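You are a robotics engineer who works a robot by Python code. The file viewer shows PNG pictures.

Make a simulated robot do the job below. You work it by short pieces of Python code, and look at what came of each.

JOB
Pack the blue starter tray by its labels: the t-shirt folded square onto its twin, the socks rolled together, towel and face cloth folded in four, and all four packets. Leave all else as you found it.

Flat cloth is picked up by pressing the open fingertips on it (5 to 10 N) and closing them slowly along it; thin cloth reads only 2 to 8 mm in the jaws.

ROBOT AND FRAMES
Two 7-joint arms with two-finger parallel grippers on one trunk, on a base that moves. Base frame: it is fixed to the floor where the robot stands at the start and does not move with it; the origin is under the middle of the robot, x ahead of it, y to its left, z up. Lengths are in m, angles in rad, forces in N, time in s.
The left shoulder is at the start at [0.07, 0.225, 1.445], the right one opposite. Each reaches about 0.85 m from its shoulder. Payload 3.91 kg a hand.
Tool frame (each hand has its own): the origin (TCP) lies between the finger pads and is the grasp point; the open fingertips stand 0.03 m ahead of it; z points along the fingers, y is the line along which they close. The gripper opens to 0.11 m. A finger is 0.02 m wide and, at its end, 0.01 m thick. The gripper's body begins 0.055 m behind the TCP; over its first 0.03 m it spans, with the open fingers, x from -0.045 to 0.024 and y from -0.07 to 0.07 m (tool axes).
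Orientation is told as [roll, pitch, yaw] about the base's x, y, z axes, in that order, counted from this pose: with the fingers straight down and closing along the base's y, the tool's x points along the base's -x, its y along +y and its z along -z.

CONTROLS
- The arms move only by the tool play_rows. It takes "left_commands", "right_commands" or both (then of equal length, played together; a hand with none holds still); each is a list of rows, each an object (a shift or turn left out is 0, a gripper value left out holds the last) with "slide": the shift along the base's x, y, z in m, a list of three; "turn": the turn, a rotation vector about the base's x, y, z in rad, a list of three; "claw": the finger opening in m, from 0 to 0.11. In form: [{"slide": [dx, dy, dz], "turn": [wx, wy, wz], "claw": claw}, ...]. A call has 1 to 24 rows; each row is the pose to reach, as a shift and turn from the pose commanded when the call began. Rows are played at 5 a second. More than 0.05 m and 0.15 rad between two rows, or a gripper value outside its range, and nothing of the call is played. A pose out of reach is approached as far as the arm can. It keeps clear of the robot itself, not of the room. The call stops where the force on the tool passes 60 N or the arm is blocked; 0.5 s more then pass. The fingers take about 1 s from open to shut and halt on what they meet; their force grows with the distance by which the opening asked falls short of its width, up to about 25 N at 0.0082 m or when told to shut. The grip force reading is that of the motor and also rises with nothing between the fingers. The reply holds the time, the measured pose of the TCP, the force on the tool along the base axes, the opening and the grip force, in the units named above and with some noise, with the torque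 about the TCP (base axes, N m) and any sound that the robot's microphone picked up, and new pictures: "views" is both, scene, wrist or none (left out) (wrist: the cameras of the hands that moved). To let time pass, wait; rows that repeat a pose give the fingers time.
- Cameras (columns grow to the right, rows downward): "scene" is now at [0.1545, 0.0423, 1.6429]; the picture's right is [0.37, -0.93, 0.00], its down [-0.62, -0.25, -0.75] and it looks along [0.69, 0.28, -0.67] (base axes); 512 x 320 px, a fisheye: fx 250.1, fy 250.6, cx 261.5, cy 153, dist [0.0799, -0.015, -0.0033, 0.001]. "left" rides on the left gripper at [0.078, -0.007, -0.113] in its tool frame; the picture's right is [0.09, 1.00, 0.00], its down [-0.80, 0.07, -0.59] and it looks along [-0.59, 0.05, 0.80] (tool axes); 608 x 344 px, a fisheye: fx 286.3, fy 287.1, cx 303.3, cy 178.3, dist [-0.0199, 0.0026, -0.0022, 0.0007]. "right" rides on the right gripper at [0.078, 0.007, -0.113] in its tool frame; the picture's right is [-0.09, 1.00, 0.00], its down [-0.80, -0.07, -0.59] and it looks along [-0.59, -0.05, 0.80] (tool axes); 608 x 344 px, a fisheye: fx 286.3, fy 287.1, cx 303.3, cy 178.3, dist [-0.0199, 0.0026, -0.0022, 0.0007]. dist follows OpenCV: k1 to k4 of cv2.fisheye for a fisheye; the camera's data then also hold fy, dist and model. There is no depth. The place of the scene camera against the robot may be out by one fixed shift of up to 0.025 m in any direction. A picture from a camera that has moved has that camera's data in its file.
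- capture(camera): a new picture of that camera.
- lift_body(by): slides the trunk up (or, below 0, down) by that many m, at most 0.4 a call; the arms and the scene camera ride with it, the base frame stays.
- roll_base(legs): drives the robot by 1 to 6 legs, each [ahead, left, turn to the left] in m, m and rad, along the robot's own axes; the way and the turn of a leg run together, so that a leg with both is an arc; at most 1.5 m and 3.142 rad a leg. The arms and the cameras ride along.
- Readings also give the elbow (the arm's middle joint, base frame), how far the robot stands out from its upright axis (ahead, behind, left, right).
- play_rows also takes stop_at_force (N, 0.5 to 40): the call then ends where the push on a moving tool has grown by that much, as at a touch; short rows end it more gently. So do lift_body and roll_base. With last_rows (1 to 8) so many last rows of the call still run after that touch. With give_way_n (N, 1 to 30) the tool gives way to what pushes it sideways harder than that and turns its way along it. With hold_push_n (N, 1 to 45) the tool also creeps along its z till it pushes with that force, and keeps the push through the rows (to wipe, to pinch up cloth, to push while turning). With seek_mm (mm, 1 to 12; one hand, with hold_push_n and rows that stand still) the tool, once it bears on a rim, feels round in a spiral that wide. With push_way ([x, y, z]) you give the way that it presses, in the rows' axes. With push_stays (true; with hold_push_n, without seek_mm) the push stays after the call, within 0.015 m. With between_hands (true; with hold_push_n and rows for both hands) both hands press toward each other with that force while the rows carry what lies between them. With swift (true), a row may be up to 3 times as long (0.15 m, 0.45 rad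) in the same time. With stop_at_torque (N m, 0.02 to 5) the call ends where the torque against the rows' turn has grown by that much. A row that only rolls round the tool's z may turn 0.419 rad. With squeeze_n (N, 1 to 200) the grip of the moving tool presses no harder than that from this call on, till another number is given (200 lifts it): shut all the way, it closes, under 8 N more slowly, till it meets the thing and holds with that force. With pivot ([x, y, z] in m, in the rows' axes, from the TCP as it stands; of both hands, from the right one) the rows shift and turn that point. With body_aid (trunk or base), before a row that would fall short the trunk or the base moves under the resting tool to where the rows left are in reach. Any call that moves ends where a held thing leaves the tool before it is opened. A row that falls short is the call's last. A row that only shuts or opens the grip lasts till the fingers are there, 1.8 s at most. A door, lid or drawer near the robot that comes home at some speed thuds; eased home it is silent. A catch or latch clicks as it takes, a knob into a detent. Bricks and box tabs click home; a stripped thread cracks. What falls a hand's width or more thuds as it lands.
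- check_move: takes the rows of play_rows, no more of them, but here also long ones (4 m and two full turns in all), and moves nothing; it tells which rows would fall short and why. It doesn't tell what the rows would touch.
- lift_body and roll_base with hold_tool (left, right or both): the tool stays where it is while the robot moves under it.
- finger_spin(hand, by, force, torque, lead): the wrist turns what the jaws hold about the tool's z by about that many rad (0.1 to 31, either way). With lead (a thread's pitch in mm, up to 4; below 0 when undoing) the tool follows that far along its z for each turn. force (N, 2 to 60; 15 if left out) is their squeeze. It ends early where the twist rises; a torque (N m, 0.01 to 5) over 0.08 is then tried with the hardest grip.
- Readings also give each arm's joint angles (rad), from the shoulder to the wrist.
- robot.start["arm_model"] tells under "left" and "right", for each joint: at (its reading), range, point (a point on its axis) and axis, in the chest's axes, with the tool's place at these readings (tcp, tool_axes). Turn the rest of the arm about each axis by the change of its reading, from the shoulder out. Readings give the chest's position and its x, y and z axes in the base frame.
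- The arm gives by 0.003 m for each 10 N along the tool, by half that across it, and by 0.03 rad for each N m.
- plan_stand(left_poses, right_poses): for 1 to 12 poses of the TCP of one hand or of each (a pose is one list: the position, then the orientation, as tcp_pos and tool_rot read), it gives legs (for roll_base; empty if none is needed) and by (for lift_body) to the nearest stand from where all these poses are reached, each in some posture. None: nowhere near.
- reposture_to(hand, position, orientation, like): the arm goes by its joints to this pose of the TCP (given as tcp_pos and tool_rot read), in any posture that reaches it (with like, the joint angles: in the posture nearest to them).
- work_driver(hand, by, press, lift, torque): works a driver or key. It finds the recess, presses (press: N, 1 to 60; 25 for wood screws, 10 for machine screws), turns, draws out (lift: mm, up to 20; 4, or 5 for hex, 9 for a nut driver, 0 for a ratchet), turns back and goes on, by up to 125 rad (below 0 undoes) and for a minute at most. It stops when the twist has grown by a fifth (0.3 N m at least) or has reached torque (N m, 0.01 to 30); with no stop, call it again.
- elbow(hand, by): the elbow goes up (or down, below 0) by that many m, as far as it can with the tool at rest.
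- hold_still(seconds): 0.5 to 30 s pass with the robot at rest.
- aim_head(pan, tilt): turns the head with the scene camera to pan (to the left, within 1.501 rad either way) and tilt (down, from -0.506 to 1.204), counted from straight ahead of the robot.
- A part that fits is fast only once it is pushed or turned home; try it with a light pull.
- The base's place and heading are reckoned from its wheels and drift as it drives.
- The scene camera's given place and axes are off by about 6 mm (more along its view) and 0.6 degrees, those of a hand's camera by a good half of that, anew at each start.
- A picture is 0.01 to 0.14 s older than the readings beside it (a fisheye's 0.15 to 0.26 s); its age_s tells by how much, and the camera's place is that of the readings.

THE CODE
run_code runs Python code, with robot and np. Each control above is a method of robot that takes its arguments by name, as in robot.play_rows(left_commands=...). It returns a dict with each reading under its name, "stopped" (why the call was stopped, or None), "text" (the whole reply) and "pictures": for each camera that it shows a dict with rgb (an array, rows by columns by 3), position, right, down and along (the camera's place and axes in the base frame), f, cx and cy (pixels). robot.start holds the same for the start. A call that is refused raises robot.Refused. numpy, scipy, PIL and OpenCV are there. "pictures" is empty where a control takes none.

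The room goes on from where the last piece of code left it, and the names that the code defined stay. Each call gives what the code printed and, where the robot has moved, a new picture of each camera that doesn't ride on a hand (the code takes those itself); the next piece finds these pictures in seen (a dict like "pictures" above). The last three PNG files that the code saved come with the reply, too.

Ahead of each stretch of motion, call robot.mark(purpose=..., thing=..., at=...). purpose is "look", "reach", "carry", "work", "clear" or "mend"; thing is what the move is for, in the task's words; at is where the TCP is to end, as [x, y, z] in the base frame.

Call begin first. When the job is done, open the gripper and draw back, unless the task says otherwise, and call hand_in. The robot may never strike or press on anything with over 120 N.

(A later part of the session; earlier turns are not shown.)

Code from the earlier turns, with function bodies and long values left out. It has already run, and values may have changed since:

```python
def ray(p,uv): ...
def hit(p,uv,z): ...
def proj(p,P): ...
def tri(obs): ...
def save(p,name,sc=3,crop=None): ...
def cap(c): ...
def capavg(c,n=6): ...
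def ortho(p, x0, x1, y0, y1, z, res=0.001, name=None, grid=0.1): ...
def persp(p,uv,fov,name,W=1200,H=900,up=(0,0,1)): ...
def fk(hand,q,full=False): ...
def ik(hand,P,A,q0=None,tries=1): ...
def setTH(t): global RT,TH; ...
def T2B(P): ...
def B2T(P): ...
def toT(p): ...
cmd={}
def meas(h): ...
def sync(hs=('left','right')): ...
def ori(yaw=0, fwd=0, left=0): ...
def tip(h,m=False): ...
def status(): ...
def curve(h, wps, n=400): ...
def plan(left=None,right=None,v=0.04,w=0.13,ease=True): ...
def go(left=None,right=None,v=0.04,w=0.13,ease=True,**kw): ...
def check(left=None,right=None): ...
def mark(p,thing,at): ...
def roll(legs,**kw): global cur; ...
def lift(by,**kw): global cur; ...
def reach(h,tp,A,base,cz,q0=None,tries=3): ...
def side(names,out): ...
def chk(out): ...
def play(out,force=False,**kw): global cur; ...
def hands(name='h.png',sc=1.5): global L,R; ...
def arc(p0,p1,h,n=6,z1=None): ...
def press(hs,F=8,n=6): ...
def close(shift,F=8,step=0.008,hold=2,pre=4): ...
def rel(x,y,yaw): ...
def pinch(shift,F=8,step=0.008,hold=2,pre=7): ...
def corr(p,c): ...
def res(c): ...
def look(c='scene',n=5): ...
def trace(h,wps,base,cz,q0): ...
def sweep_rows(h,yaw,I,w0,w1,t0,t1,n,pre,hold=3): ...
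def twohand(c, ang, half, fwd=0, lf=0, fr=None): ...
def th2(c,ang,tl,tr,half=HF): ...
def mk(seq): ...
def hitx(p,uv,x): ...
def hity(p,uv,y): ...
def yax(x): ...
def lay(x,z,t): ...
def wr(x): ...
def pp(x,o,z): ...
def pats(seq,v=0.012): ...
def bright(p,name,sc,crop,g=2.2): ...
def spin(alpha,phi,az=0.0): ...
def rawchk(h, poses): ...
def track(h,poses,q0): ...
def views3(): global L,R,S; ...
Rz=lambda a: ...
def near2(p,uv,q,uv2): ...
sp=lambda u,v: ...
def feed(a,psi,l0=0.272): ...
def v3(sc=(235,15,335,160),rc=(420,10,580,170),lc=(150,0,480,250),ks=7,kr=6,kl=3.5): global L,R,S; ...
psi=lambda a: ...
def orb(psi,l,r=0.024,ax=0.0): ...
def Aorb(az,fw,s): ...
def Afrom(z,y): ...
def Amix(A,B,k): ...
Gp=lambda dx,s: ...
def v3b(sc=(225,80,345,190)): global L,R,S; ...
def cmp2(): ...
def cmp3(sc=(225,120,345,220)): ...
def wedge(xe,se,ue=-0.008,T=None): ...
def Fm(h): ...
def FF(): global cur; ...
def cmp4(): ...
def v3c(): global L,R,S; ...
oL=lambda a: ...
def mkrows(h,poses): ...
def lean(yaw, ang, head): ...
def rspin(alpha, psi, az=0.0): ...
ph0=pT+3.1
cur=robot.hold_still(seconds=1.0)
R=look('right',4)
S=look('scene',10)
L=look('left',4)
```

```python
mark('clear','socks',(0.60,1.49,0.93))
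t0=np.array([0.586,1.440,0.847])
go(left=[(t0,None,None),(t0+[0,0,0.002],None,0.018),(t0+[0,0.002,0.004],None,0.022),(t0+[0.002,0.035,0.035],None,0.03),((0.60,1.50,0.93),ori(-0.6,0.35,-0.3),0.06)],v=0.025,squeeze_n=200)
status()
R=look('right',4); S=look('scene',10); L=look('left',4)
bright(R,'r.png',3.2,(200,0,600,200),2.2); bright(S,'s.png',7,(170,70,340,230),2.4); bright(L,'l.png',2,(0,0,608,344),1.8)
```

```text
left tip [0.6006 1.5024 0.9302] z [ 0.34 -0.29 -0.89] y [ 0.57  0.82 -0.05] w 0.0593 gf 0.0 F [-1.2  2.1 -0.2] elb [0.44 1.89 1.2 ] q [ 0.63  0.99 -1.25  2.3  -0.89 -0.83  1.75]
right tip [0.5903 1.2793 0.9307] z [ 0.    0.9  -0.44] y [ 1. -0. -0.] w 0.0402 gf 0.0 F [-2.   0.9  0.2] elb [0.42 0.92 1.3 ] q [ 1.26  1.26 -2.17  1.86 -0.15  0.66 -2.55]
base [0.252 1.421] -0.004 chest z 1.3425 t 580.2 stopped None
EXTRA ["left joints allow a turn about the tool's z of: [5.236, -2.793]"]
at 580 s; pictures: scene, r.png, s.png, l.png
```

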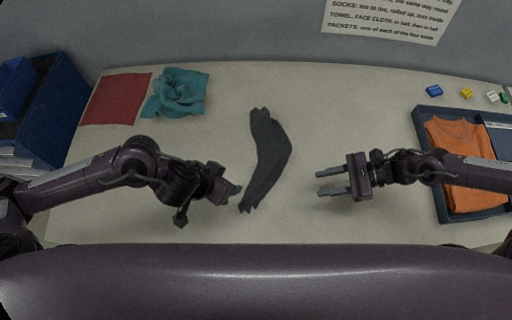

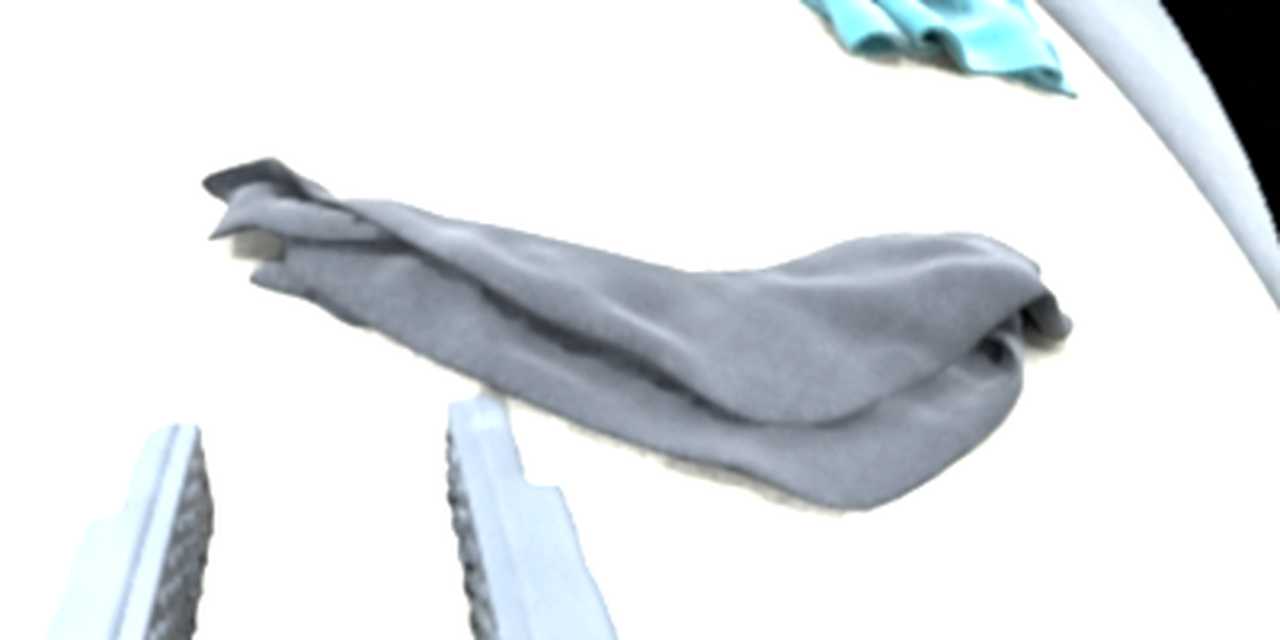

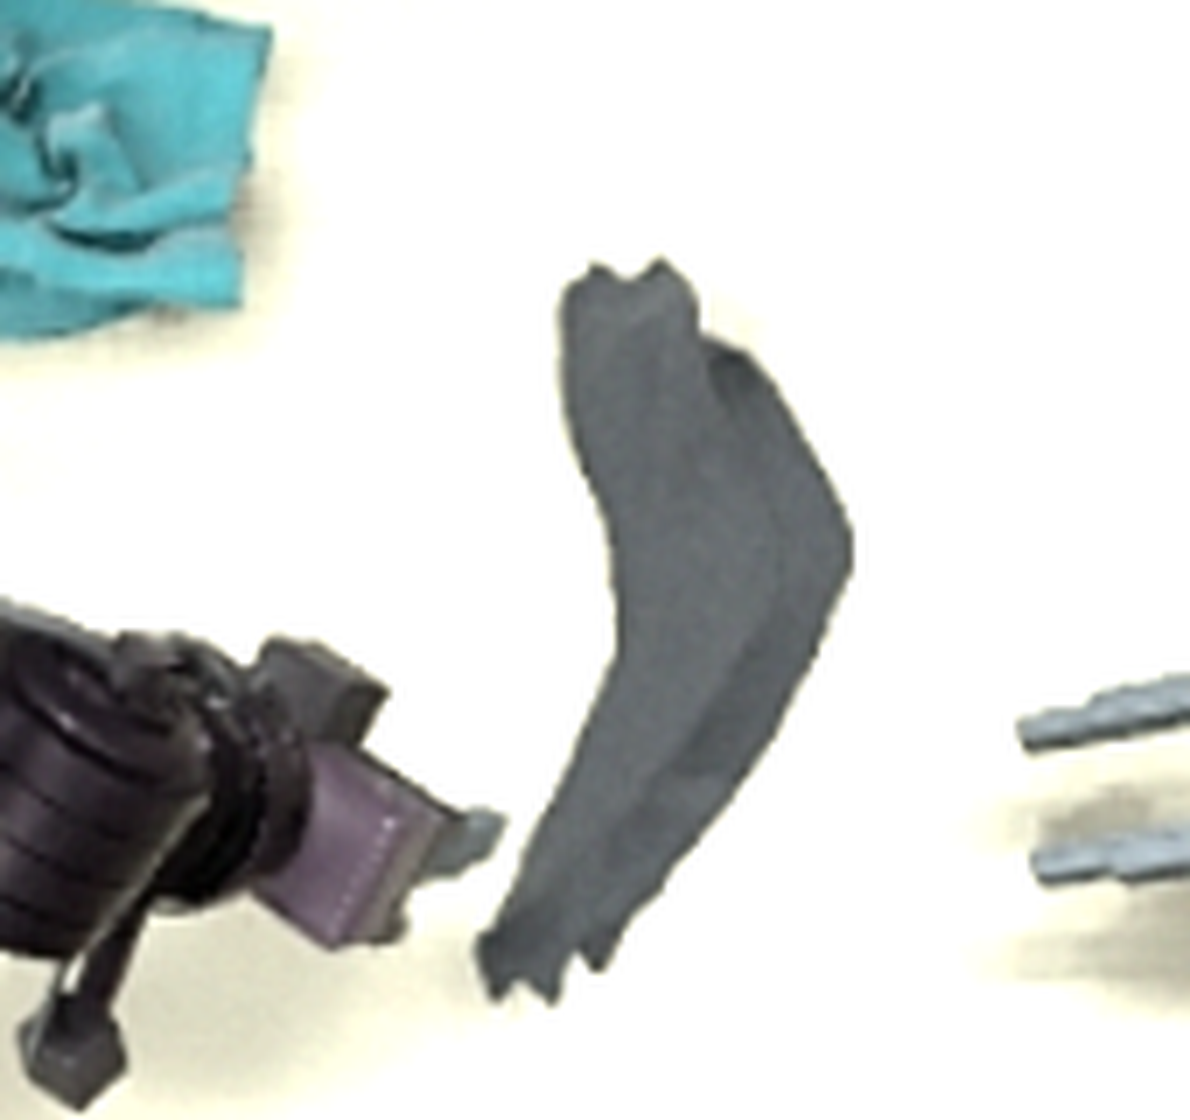

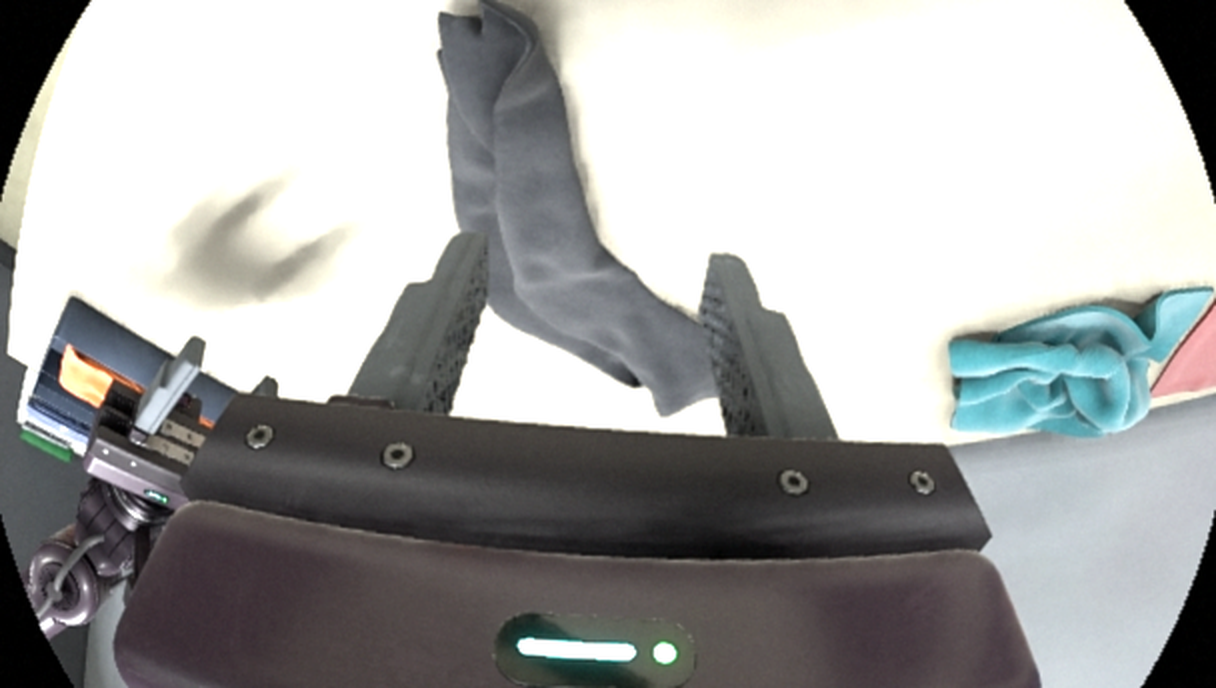

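```python
q=dict(S); q['rgb']=np.clip(S['rgb']*2.6,0,255).astype(np.uint8)
_=ortho(q,0.50,0.95,1.25,1.60,0.832,0.0005,'o.png',0.05)
q=dict(R); q['rgb']=np.clip(R['rgb']*2.0,0,255).astype(np.uint8)
_=ortho(q,0.50,0.95,1.25,1.60,0.832,0.0005,'o2.png',0.05)
side(['o.png','o2.png'],'s.png')
hd=np.radians(-28)
G=np.array([0.611,1.429,0.822])
poses=[(tip('left'),cmd['left'][1]),(G+[0,0,0.04],ori(hd)),(G,ori(hd))]+[(G+np.array([0.02*np.cos(hd),0.02*np.sin(hd),0.065])*s,lean(hd,-0.9*s,hd)) for s in (0.33,0.66,1)]
for (q_,e,el) in track('left',poses,cur['left_joint angles']): print('L',np.round(q_,2),round(e,4),np.round(el,2))
for az in (0,-0.25,-0.49):
  for al in (0.15,0.3):
    for pos in ((0.61,1.45,0.925),(0.62,1.33,0.925)):
        ps=np.linspace(-0.6,6.6,37)
        tr=track('right',[(tip('right'),cmd['right'][1])]+[(pos,rspin(al,s,az)) for s in [-0.3]+list(ps)],cur['right_joint angles'])[2:]
        ok=[s for s,(q_,e,el) in zip(ps,tr) if e<0.002]
        print(az,al,pos,'q7 start',round(tr[0][0][6],2),'range',round(min(ok),2),round(max(ok),2),'elb',np.round(tr[len(ok)-1][2],2))
```

```text
L [ 0.64  0.97 -1.25  2.28 -0.91 -0.81  1.76] 0.0 [0.43 1.88 1.2 ]
L [ 1.01  0.3  -1.56  1.62 -1.44 -0.53  2.37] 0.0 [0.57 1.71 1.19]
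L [ 0.97  0.28 -1.61  1.53 -1.32 -0.56  2.27] 0.0 [0.56 1.71 1.18]
L [ 1.19  0.04 -1.8   1.2  -1.44 -0.08  2.29] 0.0 [0.6  1.63 1.23]
L [ 1.34 -0.37 -2.36  0.73 -1.44  0.73  2.11] 0.0017 [0.58 1.52 1.27]
L [ 1.43 -0.37 -2.51  0.84 -1.44  1.02  2.1 ] 0.0667 [0.59 1.52 1.29]
0 0.15 (0.61, 1.45, 0.925) q7 start -2.9 range -0.6 6.2 elb [0.34 1.1  1.06]
0 0.15 (0.62, 1.33, 0.925) q7 start -2.91 range -0.6 6.2 elb [0.36 1.01 1.11]
0 0.3 (0.61, 1.45, 0.925) q7 start -2.88 range -0.6 6.0 elb [0.35 1.05 1.08]
0 0.3 (0.62, 1.33, 0.925) q7 start -2.97 range -0.6 6.0 elb [0.36 0.98 1.14]
-0.25 0.15 (0.61, 1.45, 0.925) q7 start -2.93 range -0.6 6.2 elb [0.27 1.12 1.06]
-0.25 0.15 (0.62, 1.33, 0.925) q7 start -2.87 range -0.6 6.2 elb [0.27 1.06 1.08]
-0.25 0.3 (0.61, 1.45, 0.925) q7 start -2.89 range -0.6 6.2 elb [0.25 1.17 1.05]
-0.25 0.3 (0.62, 1.33, 0.925) q7 start -2.92 range -0.6 6.0 elb [0.27 1.02 1.1 ]
-0.49 0.15 (0.61, 1.45, 0.925) q7 start -2.97 range -0.6 6.4 elb [0.2  1.22 1.07]
-0.49 0.15 (0.62, 1.33, 0.925) q7 start -2.88 range -0.6 6.2 elb [0.21 1.11 1.08]
-0.49 0.3 (0.61, 1.45, 0.925) q7 start -2.94 range -0.6 6.4 elb [0.2  1.26 1.07]
-0.49 0.3 (0.62, 1.33, 0.925) q7 start -2.89 range -0.6 6.2 elb [0.22 1.17 1.06]
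at 580 s; pictures: s.png
```

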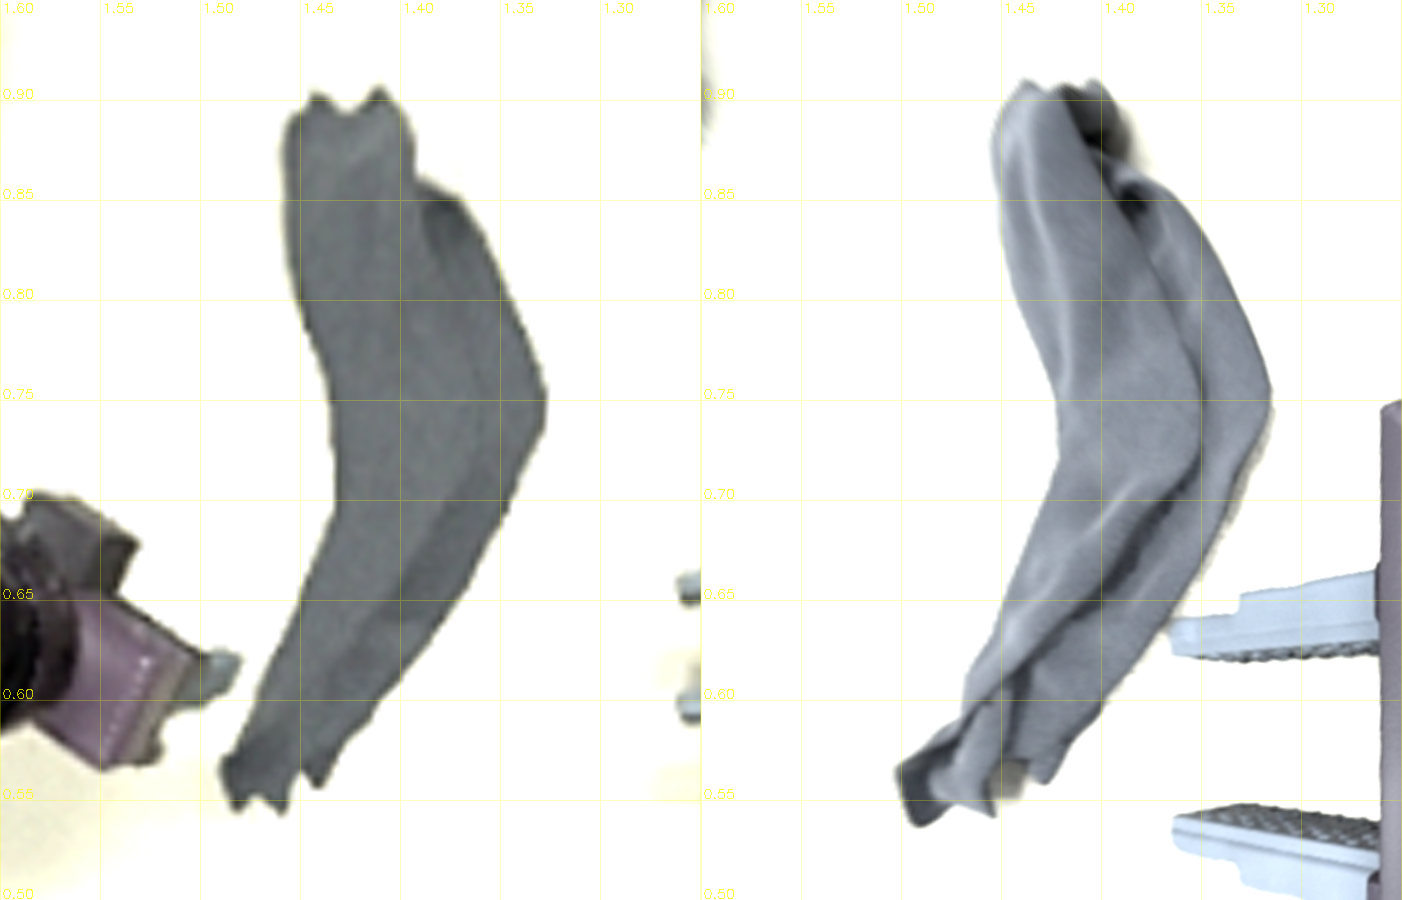

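```python
qL=[0.97,0.28,-1.61,1.53,-1.32,-0.56,2.27]
for hd1 in (-0.3,0,0.25):
  for P in ((0.62,1.43),(0.58,1.50),(0.56,1.56),(0.60,1.56)):
    res=[]
    for pit in (0.6,0.8,0.95):
        poses=[(G+(np.r_[P,0.89]-G)*s,lean(hd+(hd1-hd)*s,-pit*s,hd+(hd1-hd)*s)) for s in np.linspace(0,1,7)]
        q_,e,el=track('left',poses,qL)[-1]
        res.append((round(e,3),np.round(q_[[3,4,5,6]],2).tolist()))
    print(hd1,P,res)
```

```text
-0.3 (0.62, 1.43) [(np.float64(0.0), [0.91, -1.44, 0.67, 2.31]), (np.float64(0.022), [0.75, -1.42, 1.1, 2.19]), (np.float64(0.056), [0.8, -1.44, 1.15, 2.19])]
-0.3 (0.58, 1.5) [(np.float64(0.0), [1.33, -1.44, 0.42, 2.42]), (np.float64(0.0), [1.04, -1.44, 0.85, 2.24]), (np.float64(0.019), [0.95, -1.44, 1.08, 2.16])]
-0.3 (0.56, 1.56) [(np.float64(0.0), [1.52, -1.44, 0.32, 2.41]), (np.float64(0.0), [1.27, -1.44, 0.66, 2.27]), (np.float64(0.002), [1.07, -1.44, 1.0, 2.12])]
-0.3 (0.6, 1.56) [(np.float64(0.0), [1.35, -1.44, 0.41, 2.3]), (np.float64(0.0), [1.06, -1.44, 0.84, 2.13]), (np.float64(0.025), [1.01, -1.44, 1.0, 2.09])]
0 (0.62, 1.43) [(np.float64(0.0), [1.01, -1.44, 0.53, 2.55]), (np.float64(0.001), [0.73, -1.29, 1.23, 2.46]), (np.float64(0.031), [0.8, -1.23, 1.29, 2.5])]
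0 (0.58, 1.5) [(np.float64(0.0), [1.38, -1.44, 0.35, 2.62]), (np.float64(0.0), [1.11, -1.44, 0.74, 2.45]), (np.float64(0.0), [0.86, -1.42, 1.21, 2.27])]
0 (0.56, 1.56) [(np.float64(0.0), [1.54, -1.44, 0.29, 2.58]), (np.float64(0.0), [1.3, -1.44, 0.62, 2.44]), (np.float64(0.0), [1.09, -1.44, 0.96, 2.28])]
0 (0.6, 1.56) [(np.float64(0.0), [1.37, -1.44, 0.39, 2.49]), (np.float64(0.0), [1.08, -1.44, 0.8, 2.31]), (np.float64(0.009), [0.9, -1.44, 1.16, 2.17])]
0.25 (0.62, 1.43) [(np.float64(0.0), [1.12, -1.44, 0.38, 2.75]), (np.float64(0.0), [0.8, -1.44, 0.86, 2.56]), (np.float64(0.0), [0.77, -1.01, 1.38, 2.8])]
0.25 (0.58, 1.5) [(np.float64(0.0), [1.44, -1.44, 0.27, 2.79]), (np.float64(0.0), [1.2, -1.44, 0.6, 2.63]), (np.float64(0.0), [0.98, -1.44, 0.95, 2.47])]
0.25 (0.56, 1.56) [(np.float64(0.0), [1.58, -1.44, 0.24, 2.73]), (np.float64(0.0), [1.35, -1.44, 0.55, 2.59]), (np.float64(0.0), [1.15, -1.44, 0.85, 2.45])]
0.25 (0.6, 1.56) [(np.float64(0.0), [1.41, -1.44, 0.33, 2.65]), (np.float64(0.0), [1.15, -1.44, 0.7, 2.49]), (np.float64(0.0), [0.91, -1.44, 1.12, 2.3])]
at 580 s; pictures: none, as the robot has not moved
```

```python
G=np.array([0.618,1.429,0.8205])
mark('reach','socks',G)
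go(left=[(G+[-0.004,0.012,0.065],ori(hd,0.05,-0.05),0.078),(G+[0,0,0.02],ori(hd),0.078),(G+[0,0,0.001],ori(hd),0.078)],v=0.03)
status()
R=look('right',4); L=look('left',4)
bright(R,'r.png',3.2,(200,0,600,200),2.2); bright(L,'l.png',2,(0,0,608,344),1.8)
```

```text
left tip [0.618  1.4313 0.8214] z [ 0.  0. -1.] y [0.47 0.88 0.  ] w 0.0776 gf 0.0 F [-0.5  1.7  0.4] elb [0.58 1.71 1.2 ] q [ 1.08  0.27 -1.74  1.55 -1.25 -0.47  2.33]
right tip [0.5902 1.2793 0.9308] z [ 0.    0.9  -0.44] y [ 1. -0. -0.] w 0.0402 gf 0.2 F [-2.4 -0.3  1.6] elb [0.42 0.92 1.3 ] q [ 1.26  1.26 -2.17  1.87 -0.16  0.66 -2.55]
base [0.252 1.421] -0.004 chest z 1.342 t 582.0 stopped None
EXTRA ["left joints allow a turn about the tool's z of: [5.76, -0.873]"]
at 582 s; pictures: scene, r.png, l.png
```

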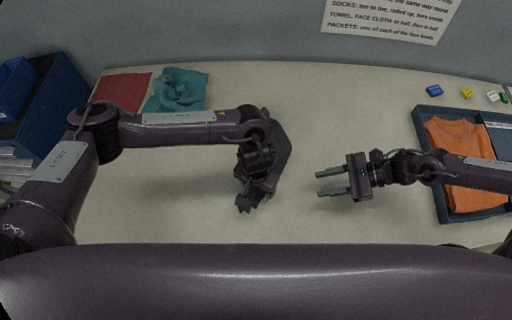

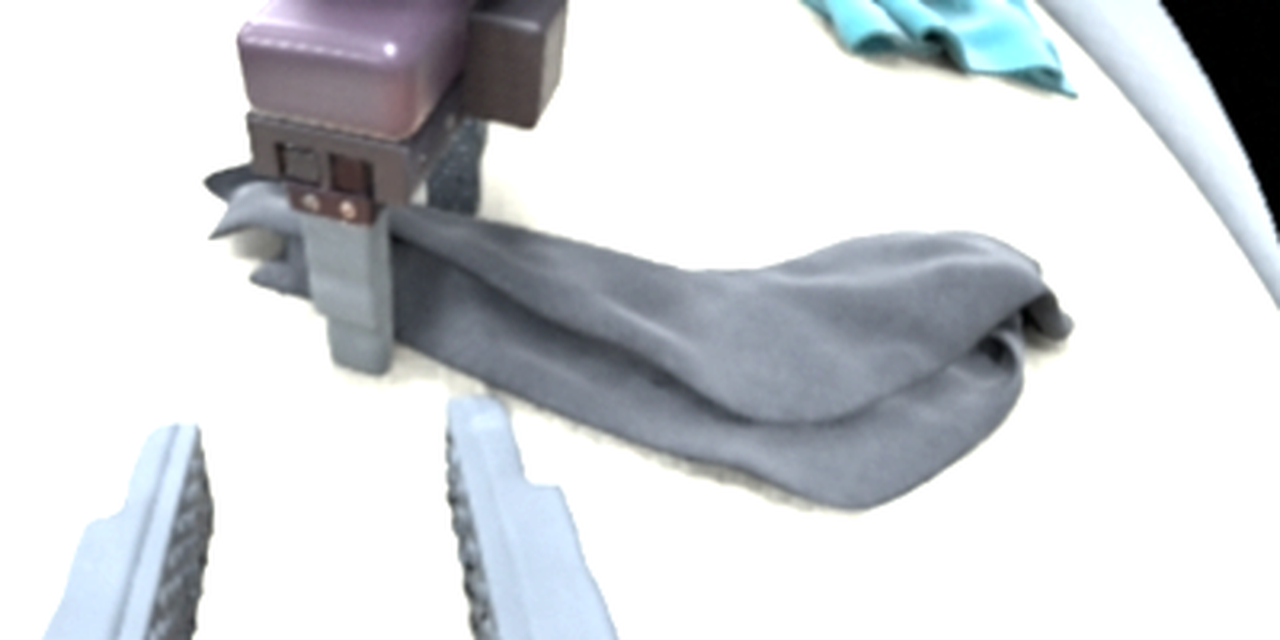

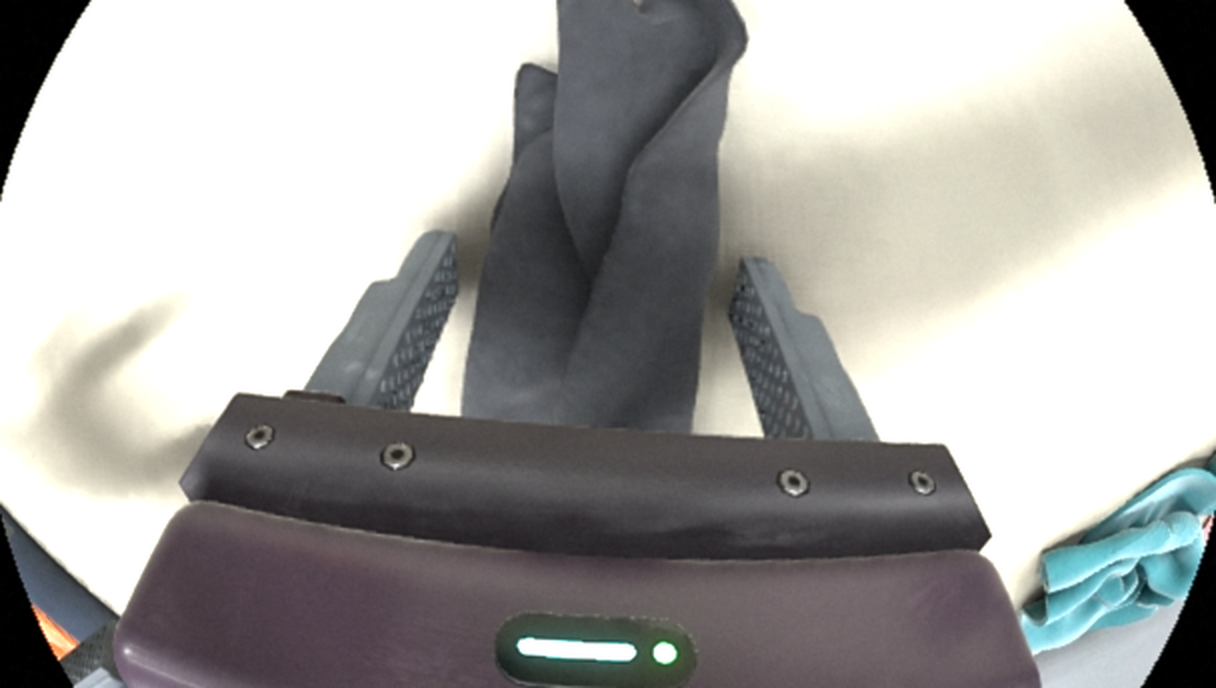

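```python
t=tip('left'); t[2]=0.8192
go(left=[(t,None,w_) for w_ in (0.078,0.066,0.054,0.042,0.03,0.02,0.0201,0.02)],v=0.01,ease=False)
status()
R=look('right',4); L=look('left',4)
bright(R,'r.png',3.2,(200,0,600,200),2.2); bright(L,'l.png',2,(0,0,608,344),1.8)
```

```text
left tip [0.618  1.4308 0.8196] z [-0.  0. -1.] y [0.47 0.88 0.  ] w 0.0199 gf 0.0 F [-2.   1.4  1.1] elb [0.58 1.71 1.2 ] q [ 1.08  0.27 -1.74  1.54 -1.24 -0.47  2.33]
right tip [0.5905 1.279  0.9307] z [ 0.    0.9  -0.44] y [ 1. -0.  0.] w 0.0402 gf 0.0 F [-2.4 -0.3  1.5] elb [0.42 0.92 1.3 ] q [ 1.26  1.26 -2.17  1.87 -0.15  0.66 -2.55]
base [0.252 1.421] -0.004 chest z 1.342 t 583.6 stopped None
EXTRA ["left joints allow a turn about the tool's z of: [5.76, -0.873]"]
at 584 s; pictures: scene, r.png, l.png
```

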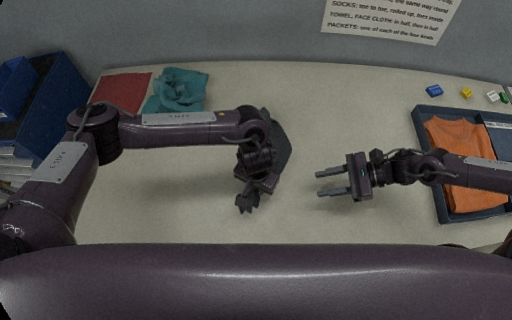

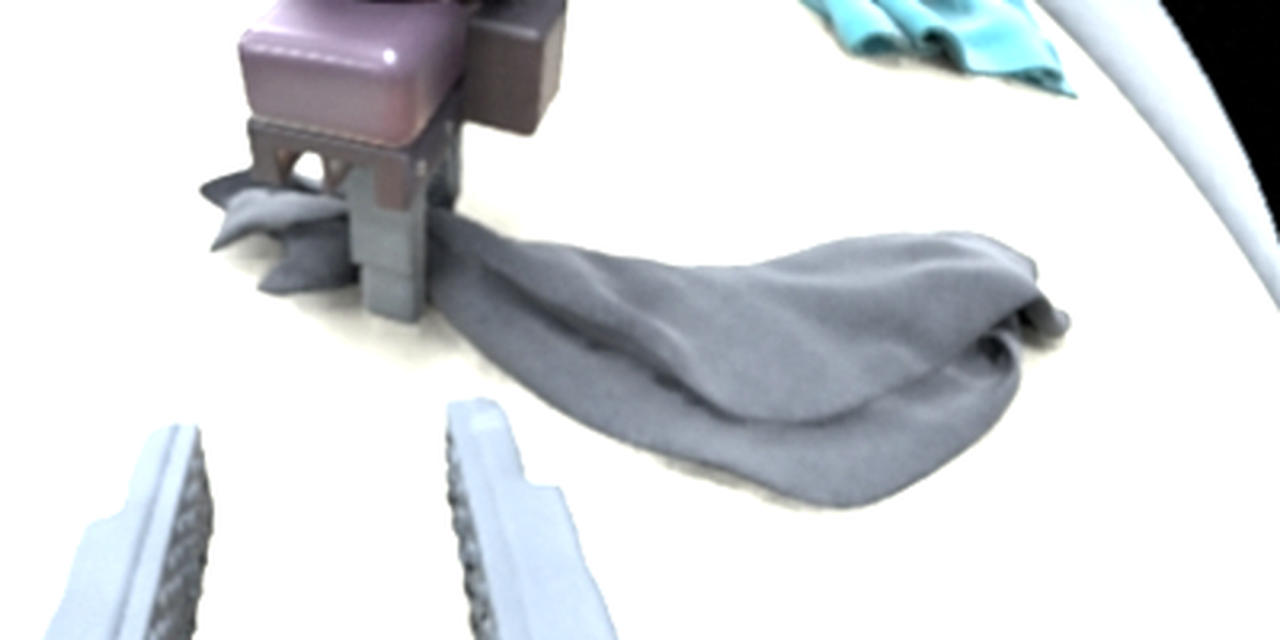

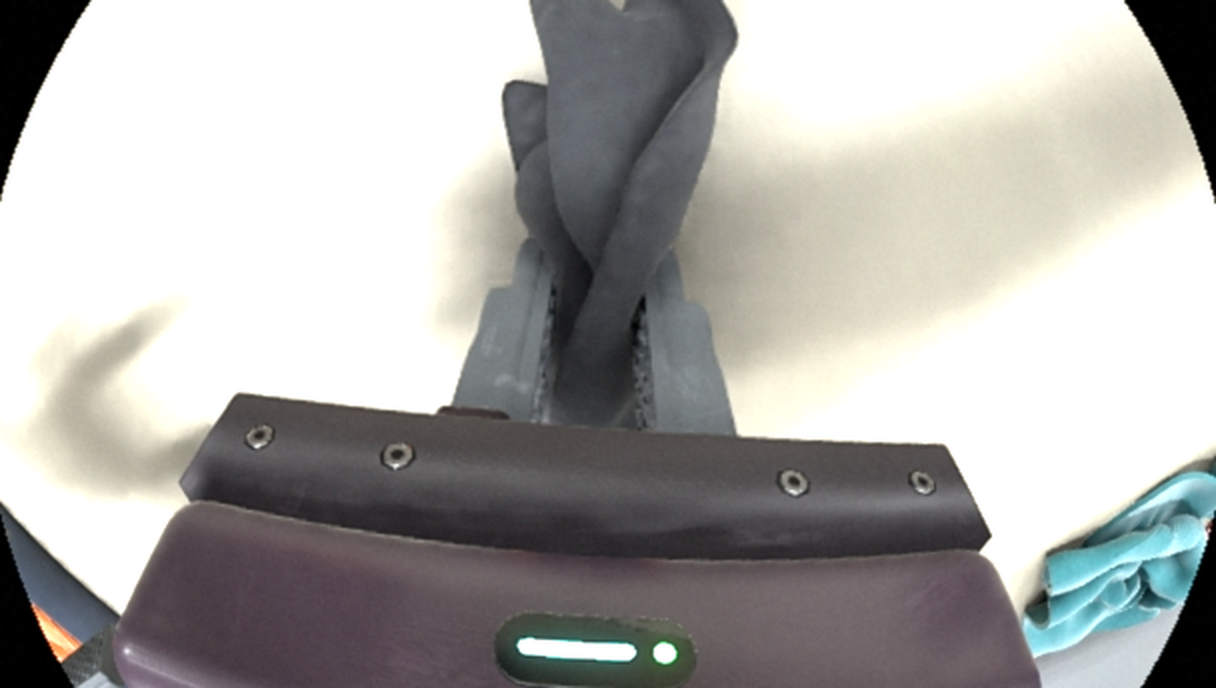

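```python
go(left=[(None,None,w_) for w_ in (0.013,0.007,0.0071,0.007)],v=0.01,ease=False)
status()
hd1=-0.33
E=np.array([0.618,1.45,0.893])
p=plan(left=[(G+[0,0.003,0.025],lean(hd,-0.15,hd),None),(E,lean(hd1,-0.65,hd1),None)],v=0.025); print(chk(p))
```

```text
left tip [0.6179 1.4308 0.8197] z [-0.  0. -1.] y [0.47 0.88 0.  ] w 0.0082 gf 12.9 F [-1.6  1.3  1.4] elb [0.58 1.71 1.2 ] q [ 1.08  0.27 -1.74  1.54 -1.24 -0.47  2.33]
right tip [0.5905 1.2789 0.9307] z [ 0.    0.9  -0.44] y [ 1. -0.  0.] w 0.0402 gf 0.0 F [-2.2 -0.2  1.6] elb [0.42 0.92 1.3 ] q [ 1.26  1.26 -2.17  1.87 -0.15  0.66 -2.55]
base [0.252 1.421] -0.004 chest z 1.342 t 584.5 stopped None
EXTRA ["left joints allow a turn about the tool's z of: [5.76, -0.873]"]
every row is in reach
at 585 s; pictures: scene
```

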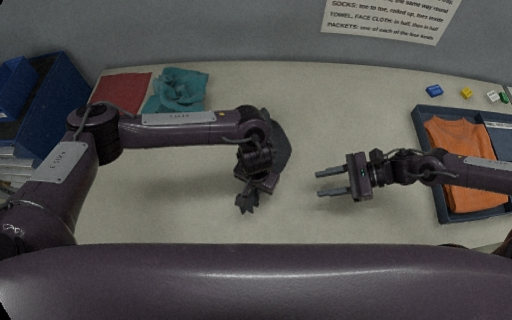

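```python
az=-0.36; al=0.2
C0=np.array([0.597,1.457,0.925]); Ar=rspin(al,-0.55,az)
p=plan(left=[(G+[0,0.003,0.025],lean(hd,-0.15,hd),None),(E,lean(hd1,-0.65,hd1),None)],right=[((0.575,1.31,0.935),rspin(0.35,-0.2,az/2),0.05),(C0-0.075*Ar[:,2],Ar,0.06)],v=0.025); print(chk(p))
mark('work','socks',E)
play(p)
status()
R=look('right',4); L=look('left',4); S=look('scene',10)
bright(R,'r.png',2,(0,0,608,344),2.0); bright(L,'l.png',2,(0,0,608,344),1.8); bright(S,'s.png',8,(190,110,340,240),2.4)
```

```text
every row is in reach
left tip [0.6181 1.4519 0.8921] z [-0.57  0.2  -0.8 ] y [0.33 0.94 0.  ] w 0.0082 gf 12.9 F [-1.8 -0.7  0. ] elb [0.61 1.57 1.29] q [ 1.42 -0.18 -2.23  0.94 -1.46  0.7   2.26]
right tip [0.5722 1.3886 0.9402] z [ 0.34  0.92 -0.2 ] y [ 0.84 -0.2   0.51] w 0.0589 gf 0.0 F [-1.1 -1.4  1.4] elb [0.44 0.94 1.23] q [ 0.9   1.05 -2.2   1.96  0.57  0.32 -2.97]
base [0.252 1.421] -0.004 chest z 1.3429 t 587.2 stopped None
EXTRA ["left joints allow a turn about the tool's z of: [5.585, -0.698]", "right joints allow a turn about the tool's z of: [6.109, -0.175]"]
at 587 s; pictures: scene, r.png, l.png, s.png
```

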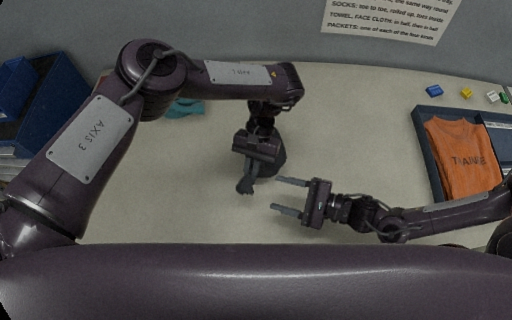

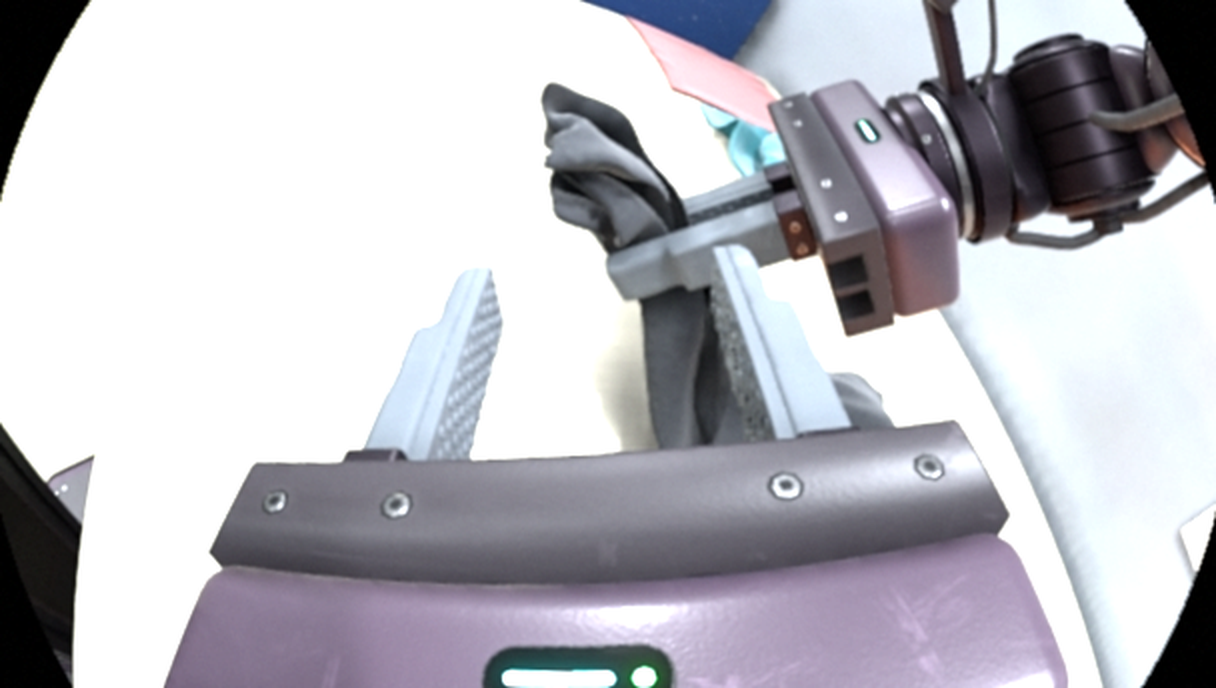

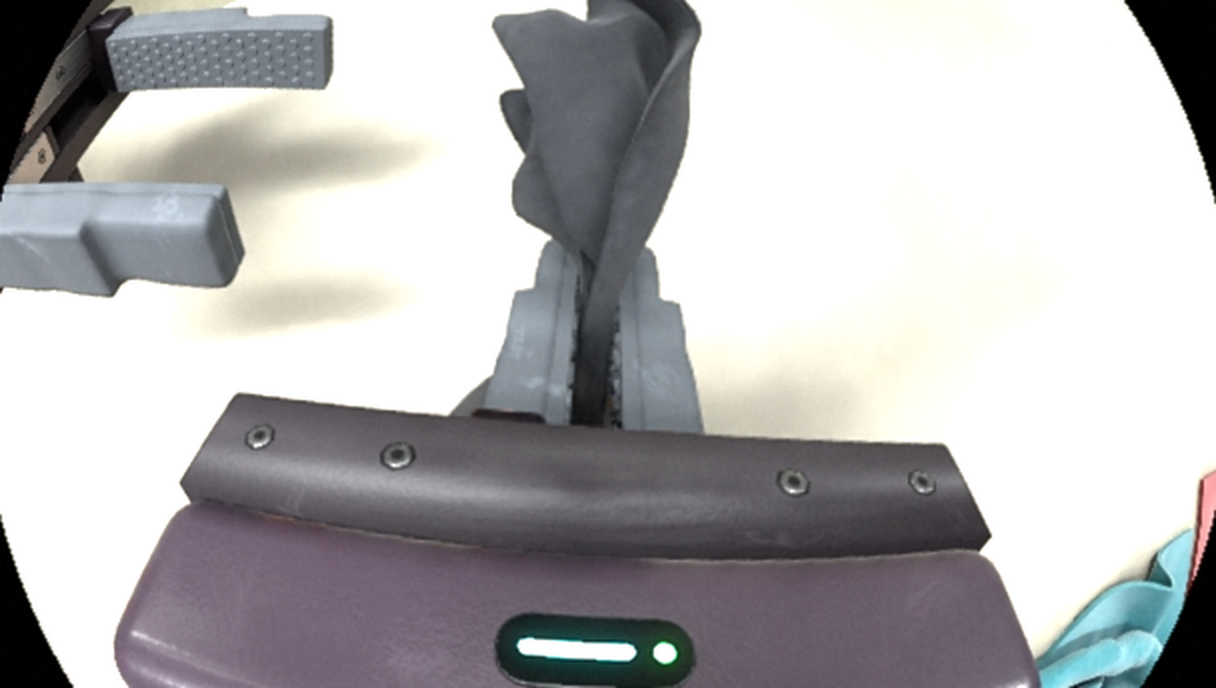

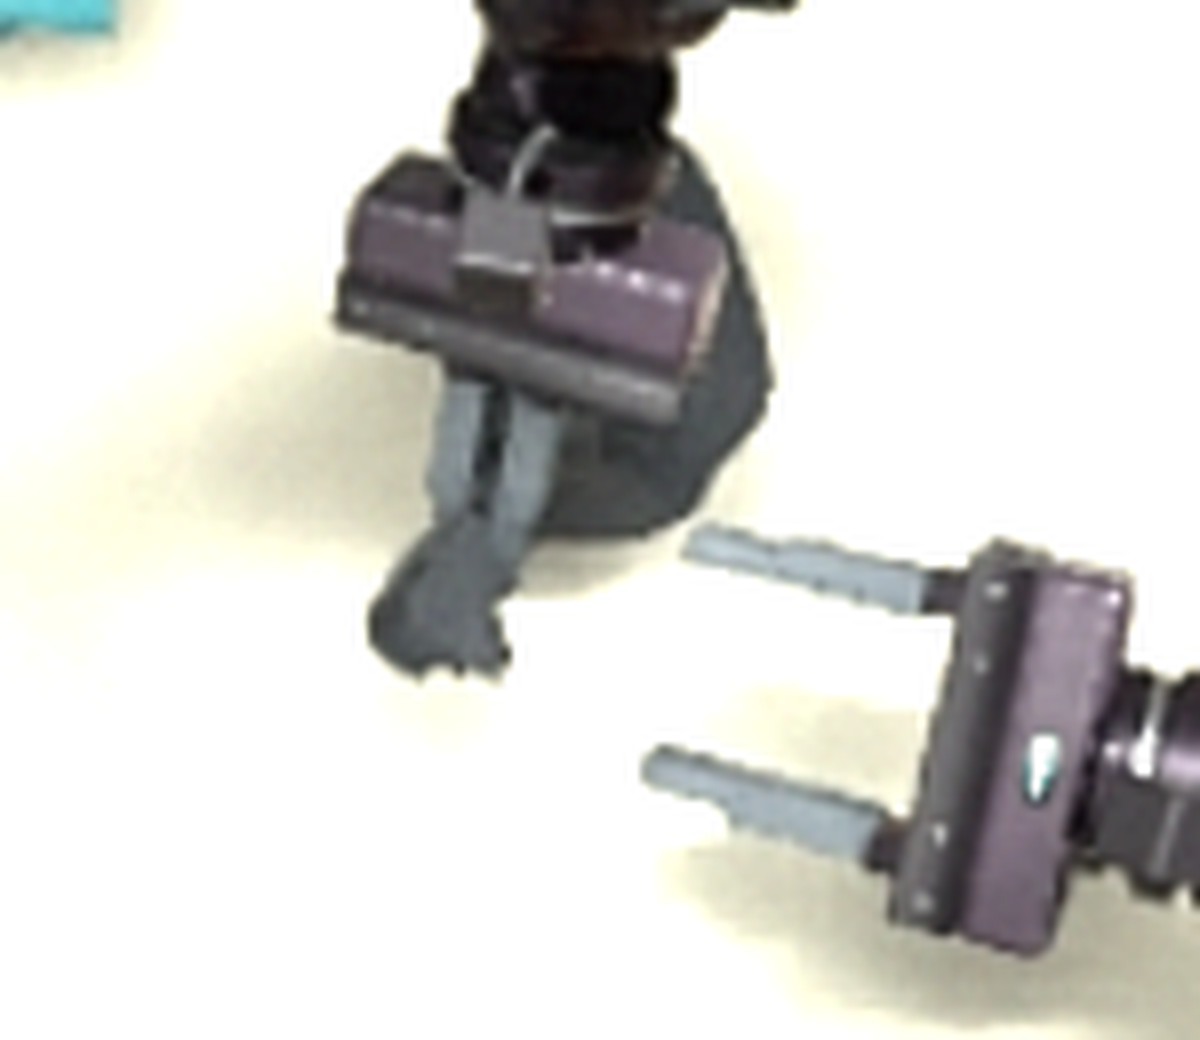

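```python
Al=cmd['left'][1]; tl=tip('left'); Ar=cmd['right'][1]; tr_=tip('right')
def rel(P): return 'inL',np.round(Al.T@(P-tl),3),'inR',np.round(Ar.T@(P-tr_),3)
for nm,a,b in (('Acorner',(247.5,9),(273.5,82.5)),('Acorner2',(247.5,9),(273,68)),('Bcorner',(251,47),(277,90)),('Bcorner2',(251,47),(278,106)),('Bbump',(257,100),(305,122)),('Aleft',(349,15),(276,43))):
    P,e=near2(L,a,R,b); print(nm,np.round(P,3),round(e,4),*rel(P))
print('left tip',*rel(tl))
def boxes(h,t,A,w):
    # sample points of fingers, body and camera
    def bx(x0,x1,y0,y1,z0,z1,n=7):
        g=np.stack(np.meshgrid(np.linspace(x0,x1,n),np.linspace(y0,y1,n),np.linspace(z0,z1,n+6)),-1).reshape(-1,3); return t+g@A.T
    return dict(f1=np.vstack([bx(-.01,.01,w/2,w/2+.01,-.03,0),bx(-.0125,.0125,w/2,w/2+.017,-.085,-.03)]),f2=np.vstack([bx(-.01,.01,-w/2-.01,-w/2,-.03,0),bx(-.0125,.0125,-w/2-.017,-w/2,-.085,-.03)]),body=bx(-.045,.024,-.07,.07,-.135,-.085,11),wrist=bx(-.04,.04,-.04,.04,-.26,-.135),cam=bx(.06,.1,-.02,.02,-.17,-.135))
from scipy.spatial import cKDTree
def clear(tl,Al,wl,tr,Ar,wr,n=3):
    a=boxes('left',np.array(tl),Al,wl); b=boxes('right',np.array(tr),Ar,wr)
    d=[(round(float(cKDTree(a[i]).query(b[j])[0].min()),3),'L'+i,'R'+j) for i in a for j in b]
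    return sorted(d)[:n]
for off in ((0.0,0,0.085),(0.004,0,0.085),(0.004,-0.004,0.08)):
    T=tr_+Ar@np.array(off); print(off,np.round(T,3),clear(tl,Al,0.008,T,Ar,0.05),clear(tl,Al,0.008,T,Ar,0.012))
bright(R,'r.png',7,(240,25,400,160),2.4)
```

```text
Acorner [0.561 1.439 0.942] 0.0019 inL [ 0.07  -0.029 -0.009] inR [ 0.023 -0.018  0.043]
Acorner2 [0.561 1.441 0.948] 0.0067 inL [ 0.074 -0.027 -0.013] inR [ 0.029 -0.015  0.043]
Bcorner [0.571 1.44  0.932] 0.0089 inL [ 0.056 -0.025 -0.006] inR [ 0.011 -0.015  0.049]
Bcorner2 [0.571 1.437 0.925] 0.0007 inL [ 0.051 -0.028 -0.001] inR [ 0.004 -0.018  0.048]
Bbump [0.597 1.434 0.917] 0.0003 inL [ 0.026 -0.022 -0.01 ] inR [-0.015  0.001  0.055]
Aleft [0.572 1.485 0.946] 0.0092 inL [ 0.076  0.018 -0.009] inR [ 0.038 -0.016  0.088]
left tip inL [0. 0. 0.] inR [-0.038  0.003  0.082]
(0.0, 0, 0.085) [0.6   1.466 0.923] [(0.001, 'Lf1', 'Rf1'), (0.001, 'Lf2', 'Rf1'), (0.002, 'Lbody', 'Rbody')] [(0.002, 'Lbody', 'Rbody'), (0.008, 'Lf2', 'Rf1'), (0.01, 'Lf1', 'Rf1')]
(0.004, 0, 0.085) [0.599 1.468 0.926] [(0.001, 'Lbody', 'Rbody'), (0.005, 'Lf1', 'Rf1'), (0.005, 'Lf2', 'Rf1')] [(0.001, 'Lbody', 'Rbody'), (0.011, 'Lf2', 'Rf1'), (0.013, 'Lf1', 'Rf1')]
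(0.004, -0.004, 0.08) [0.594 1.464 0.925] [(0.003, 'Lbody', 'Rbody'), (0.007, 'Lf1', 'Rf1'), (0.007, 'Lf2', 'Rf1')] [(0.003, 'Lbody', 'Rbody'), (0.014, 'Lf2', 'Rf1'), (0.016, 'Lf1', 'Rf1')]
at 587 s; pictures: r.png
```

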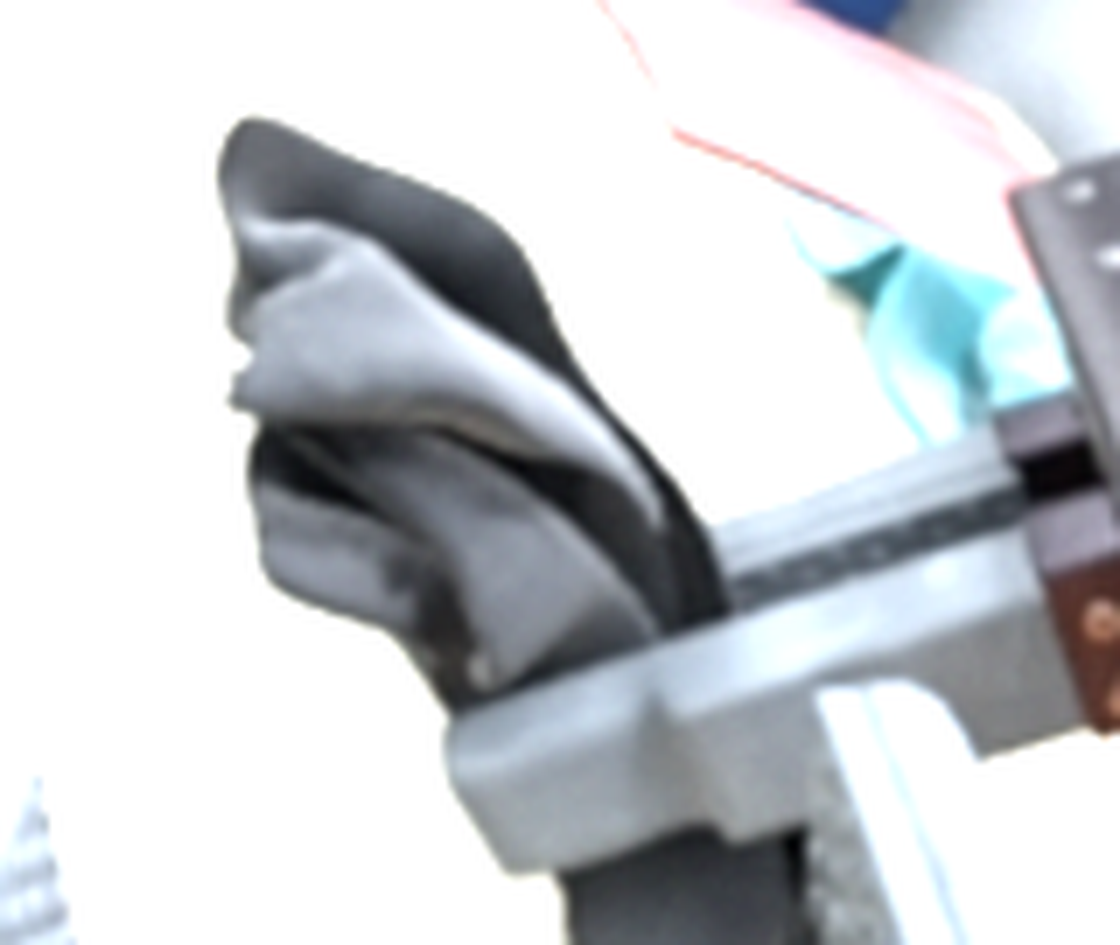

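```python
Cc=tl+Al@np.array([0.041,0.0,-0.010])
for az_,al_,ps_ in ((-0.36,0.2,-0.55),(-0.55,0.15,-0.55),(-0.65,0.1,-0.55),(-0.65,0.1,-0.62),(-0.75,0.1,-0.6),(-0.6,0.0,-0.6)):
    A_=rspin(al_,ps_,az_); T=Cc+0.022*A_[:,2]
    q_,e,el=track('right',[(T-0.07*A_[:,2],A_),(T,A_)],cur['right_joint angles'])[-1]
    print(az_,al_,ps_,np.round(T,3),clear(tl,Al,0.008,T,A_,0.05,2),round(e,4),np.round(q_,2))
```

```text
-0.36 0.2 -0.55 [0.6   1.479 0.921] [(0.002, 'Lbody', 'Rbody'), (0.003, 'Lf2', 'Rf1')] 0.0 [ 0.84  0.75 -2.09  1.8   0.57  0.15 -2.9 ]
-0.55 0.15 -0.55 [0.604 1.477 0.922] [(0.001, 'Lf1', 'Rf1'), (0.004, 'Lf2', 'Rf1')] 0.0 [ 0.8   0.65 -2.21  1.78  0.88  0.   -2.9 ]
-0.65 0.1 -0.55 [0.606 1.476 0.924] [(0.002, 'Lf1', 'Rf1'), (0.006, 'Lf2', 'Rf1')] 0.0 [ 0.79  0.56 -2.29  1.72  1.08 -0.07 -2.9 ]
-0.65 0.1 -0.62 [0.606 1.476 0.924] [(0.004, 'Lf1', 'Rf1'), (0.008, 'Lf2', 'Rf1')] 0.0 [ 0.87  0.49 -2.42  1.71  1.18 -0.14 -2.92]
-0.75 0.1 -0.6 [0.608 1.475 0.924] [(0.002, 'Lf1', 'Rf1'), (0.006, 'Lf2', 'Rf1')] 0.0 [ 0.82  0.45 -2.43  1.69  1.28 -0.23 -2.94]
-0.6 0.0 -0.6 [0.605 1.477 0.926] [(0.004, 'Lf1', 'Rf1'), (0.006, 'Lf2', 'Rf1')] 0.0 [ 0.7   0.58 -2.2   1.64  1.07  0.11 -2.93]
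at 587 s; pictures: none, as the robot has not moved
```

```python
az=-0.6; al=0.1; ps0=-0.62
Cc=tl+Al@np.array([0.045,0.0,-0.010]); A_=rspin(al,ps0,az); T=Cc+0.022*A_[:,2]
print(np.round(T,3),clear(tl,Al,0.008,T,A_,0.044,3),clear(tl,Al,0.008,T,A_,0.01,3))
p=plan(right=[(T-0.06*A_[:,2],A_,0.046),(T,A_,0.046)],v=0.02); print(chk(p))
mark('reach','socks',T)
play(p)
status()
R=look('right',4); L=look('left',4); S=look('scene',10)
bright(R,'r.png',2,(0,0,608,344),2.0); bright(L,'l.png',2,(0,0,608,344),1.8); bright(S,'s.png',8,(190,110,340,240),2.4)
```

```text
[0.602 1.478 0.926] [(0.008, 'Lf1', 'Rf1'), (0.012, 'Lf2', 'Rf1'), (0.02, 'Lbody', 'Rbody')] [(0.015, 'Lf1', 'Rf1'), (0.017, 'Lf2', 'Rf1'), (0.02, 'Lbody', 'Rbody')]
every row is in reach
left tip [0.6182 1.452  0.8924] z [-0.57  0.2  -0.8 ] y [0.33 0.94 0.01] w 0.0082 gf 12.9 F [-1.7 -1.1  0.3] elb [0.61 1.57 1.29] q [ 1.43 -0.18 -2.23  0.94 -1.46  0.7   2.26]
right tip [0.6028 1.4784 0.927 ] z [ 0.56  0.82 -0.1 ] y [ 0.7  -0.41  0.58] w 0.046 gf 0.1 F [-2.  -1.5  0.5] elb [0.49 1.04 1.15] q [ 0.8   0.6  -2.28  1.76  1.03 -0.02 -2.98]
base [0.252 1.421] -0.004 chest z 1.3423 t 589.3 stopped None
EXTRA ["right joints allow a turn about the tool's z of: [6.283, 0.0]"]
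at 590 s; pictures: scene, r.png, l.png, s.png
```

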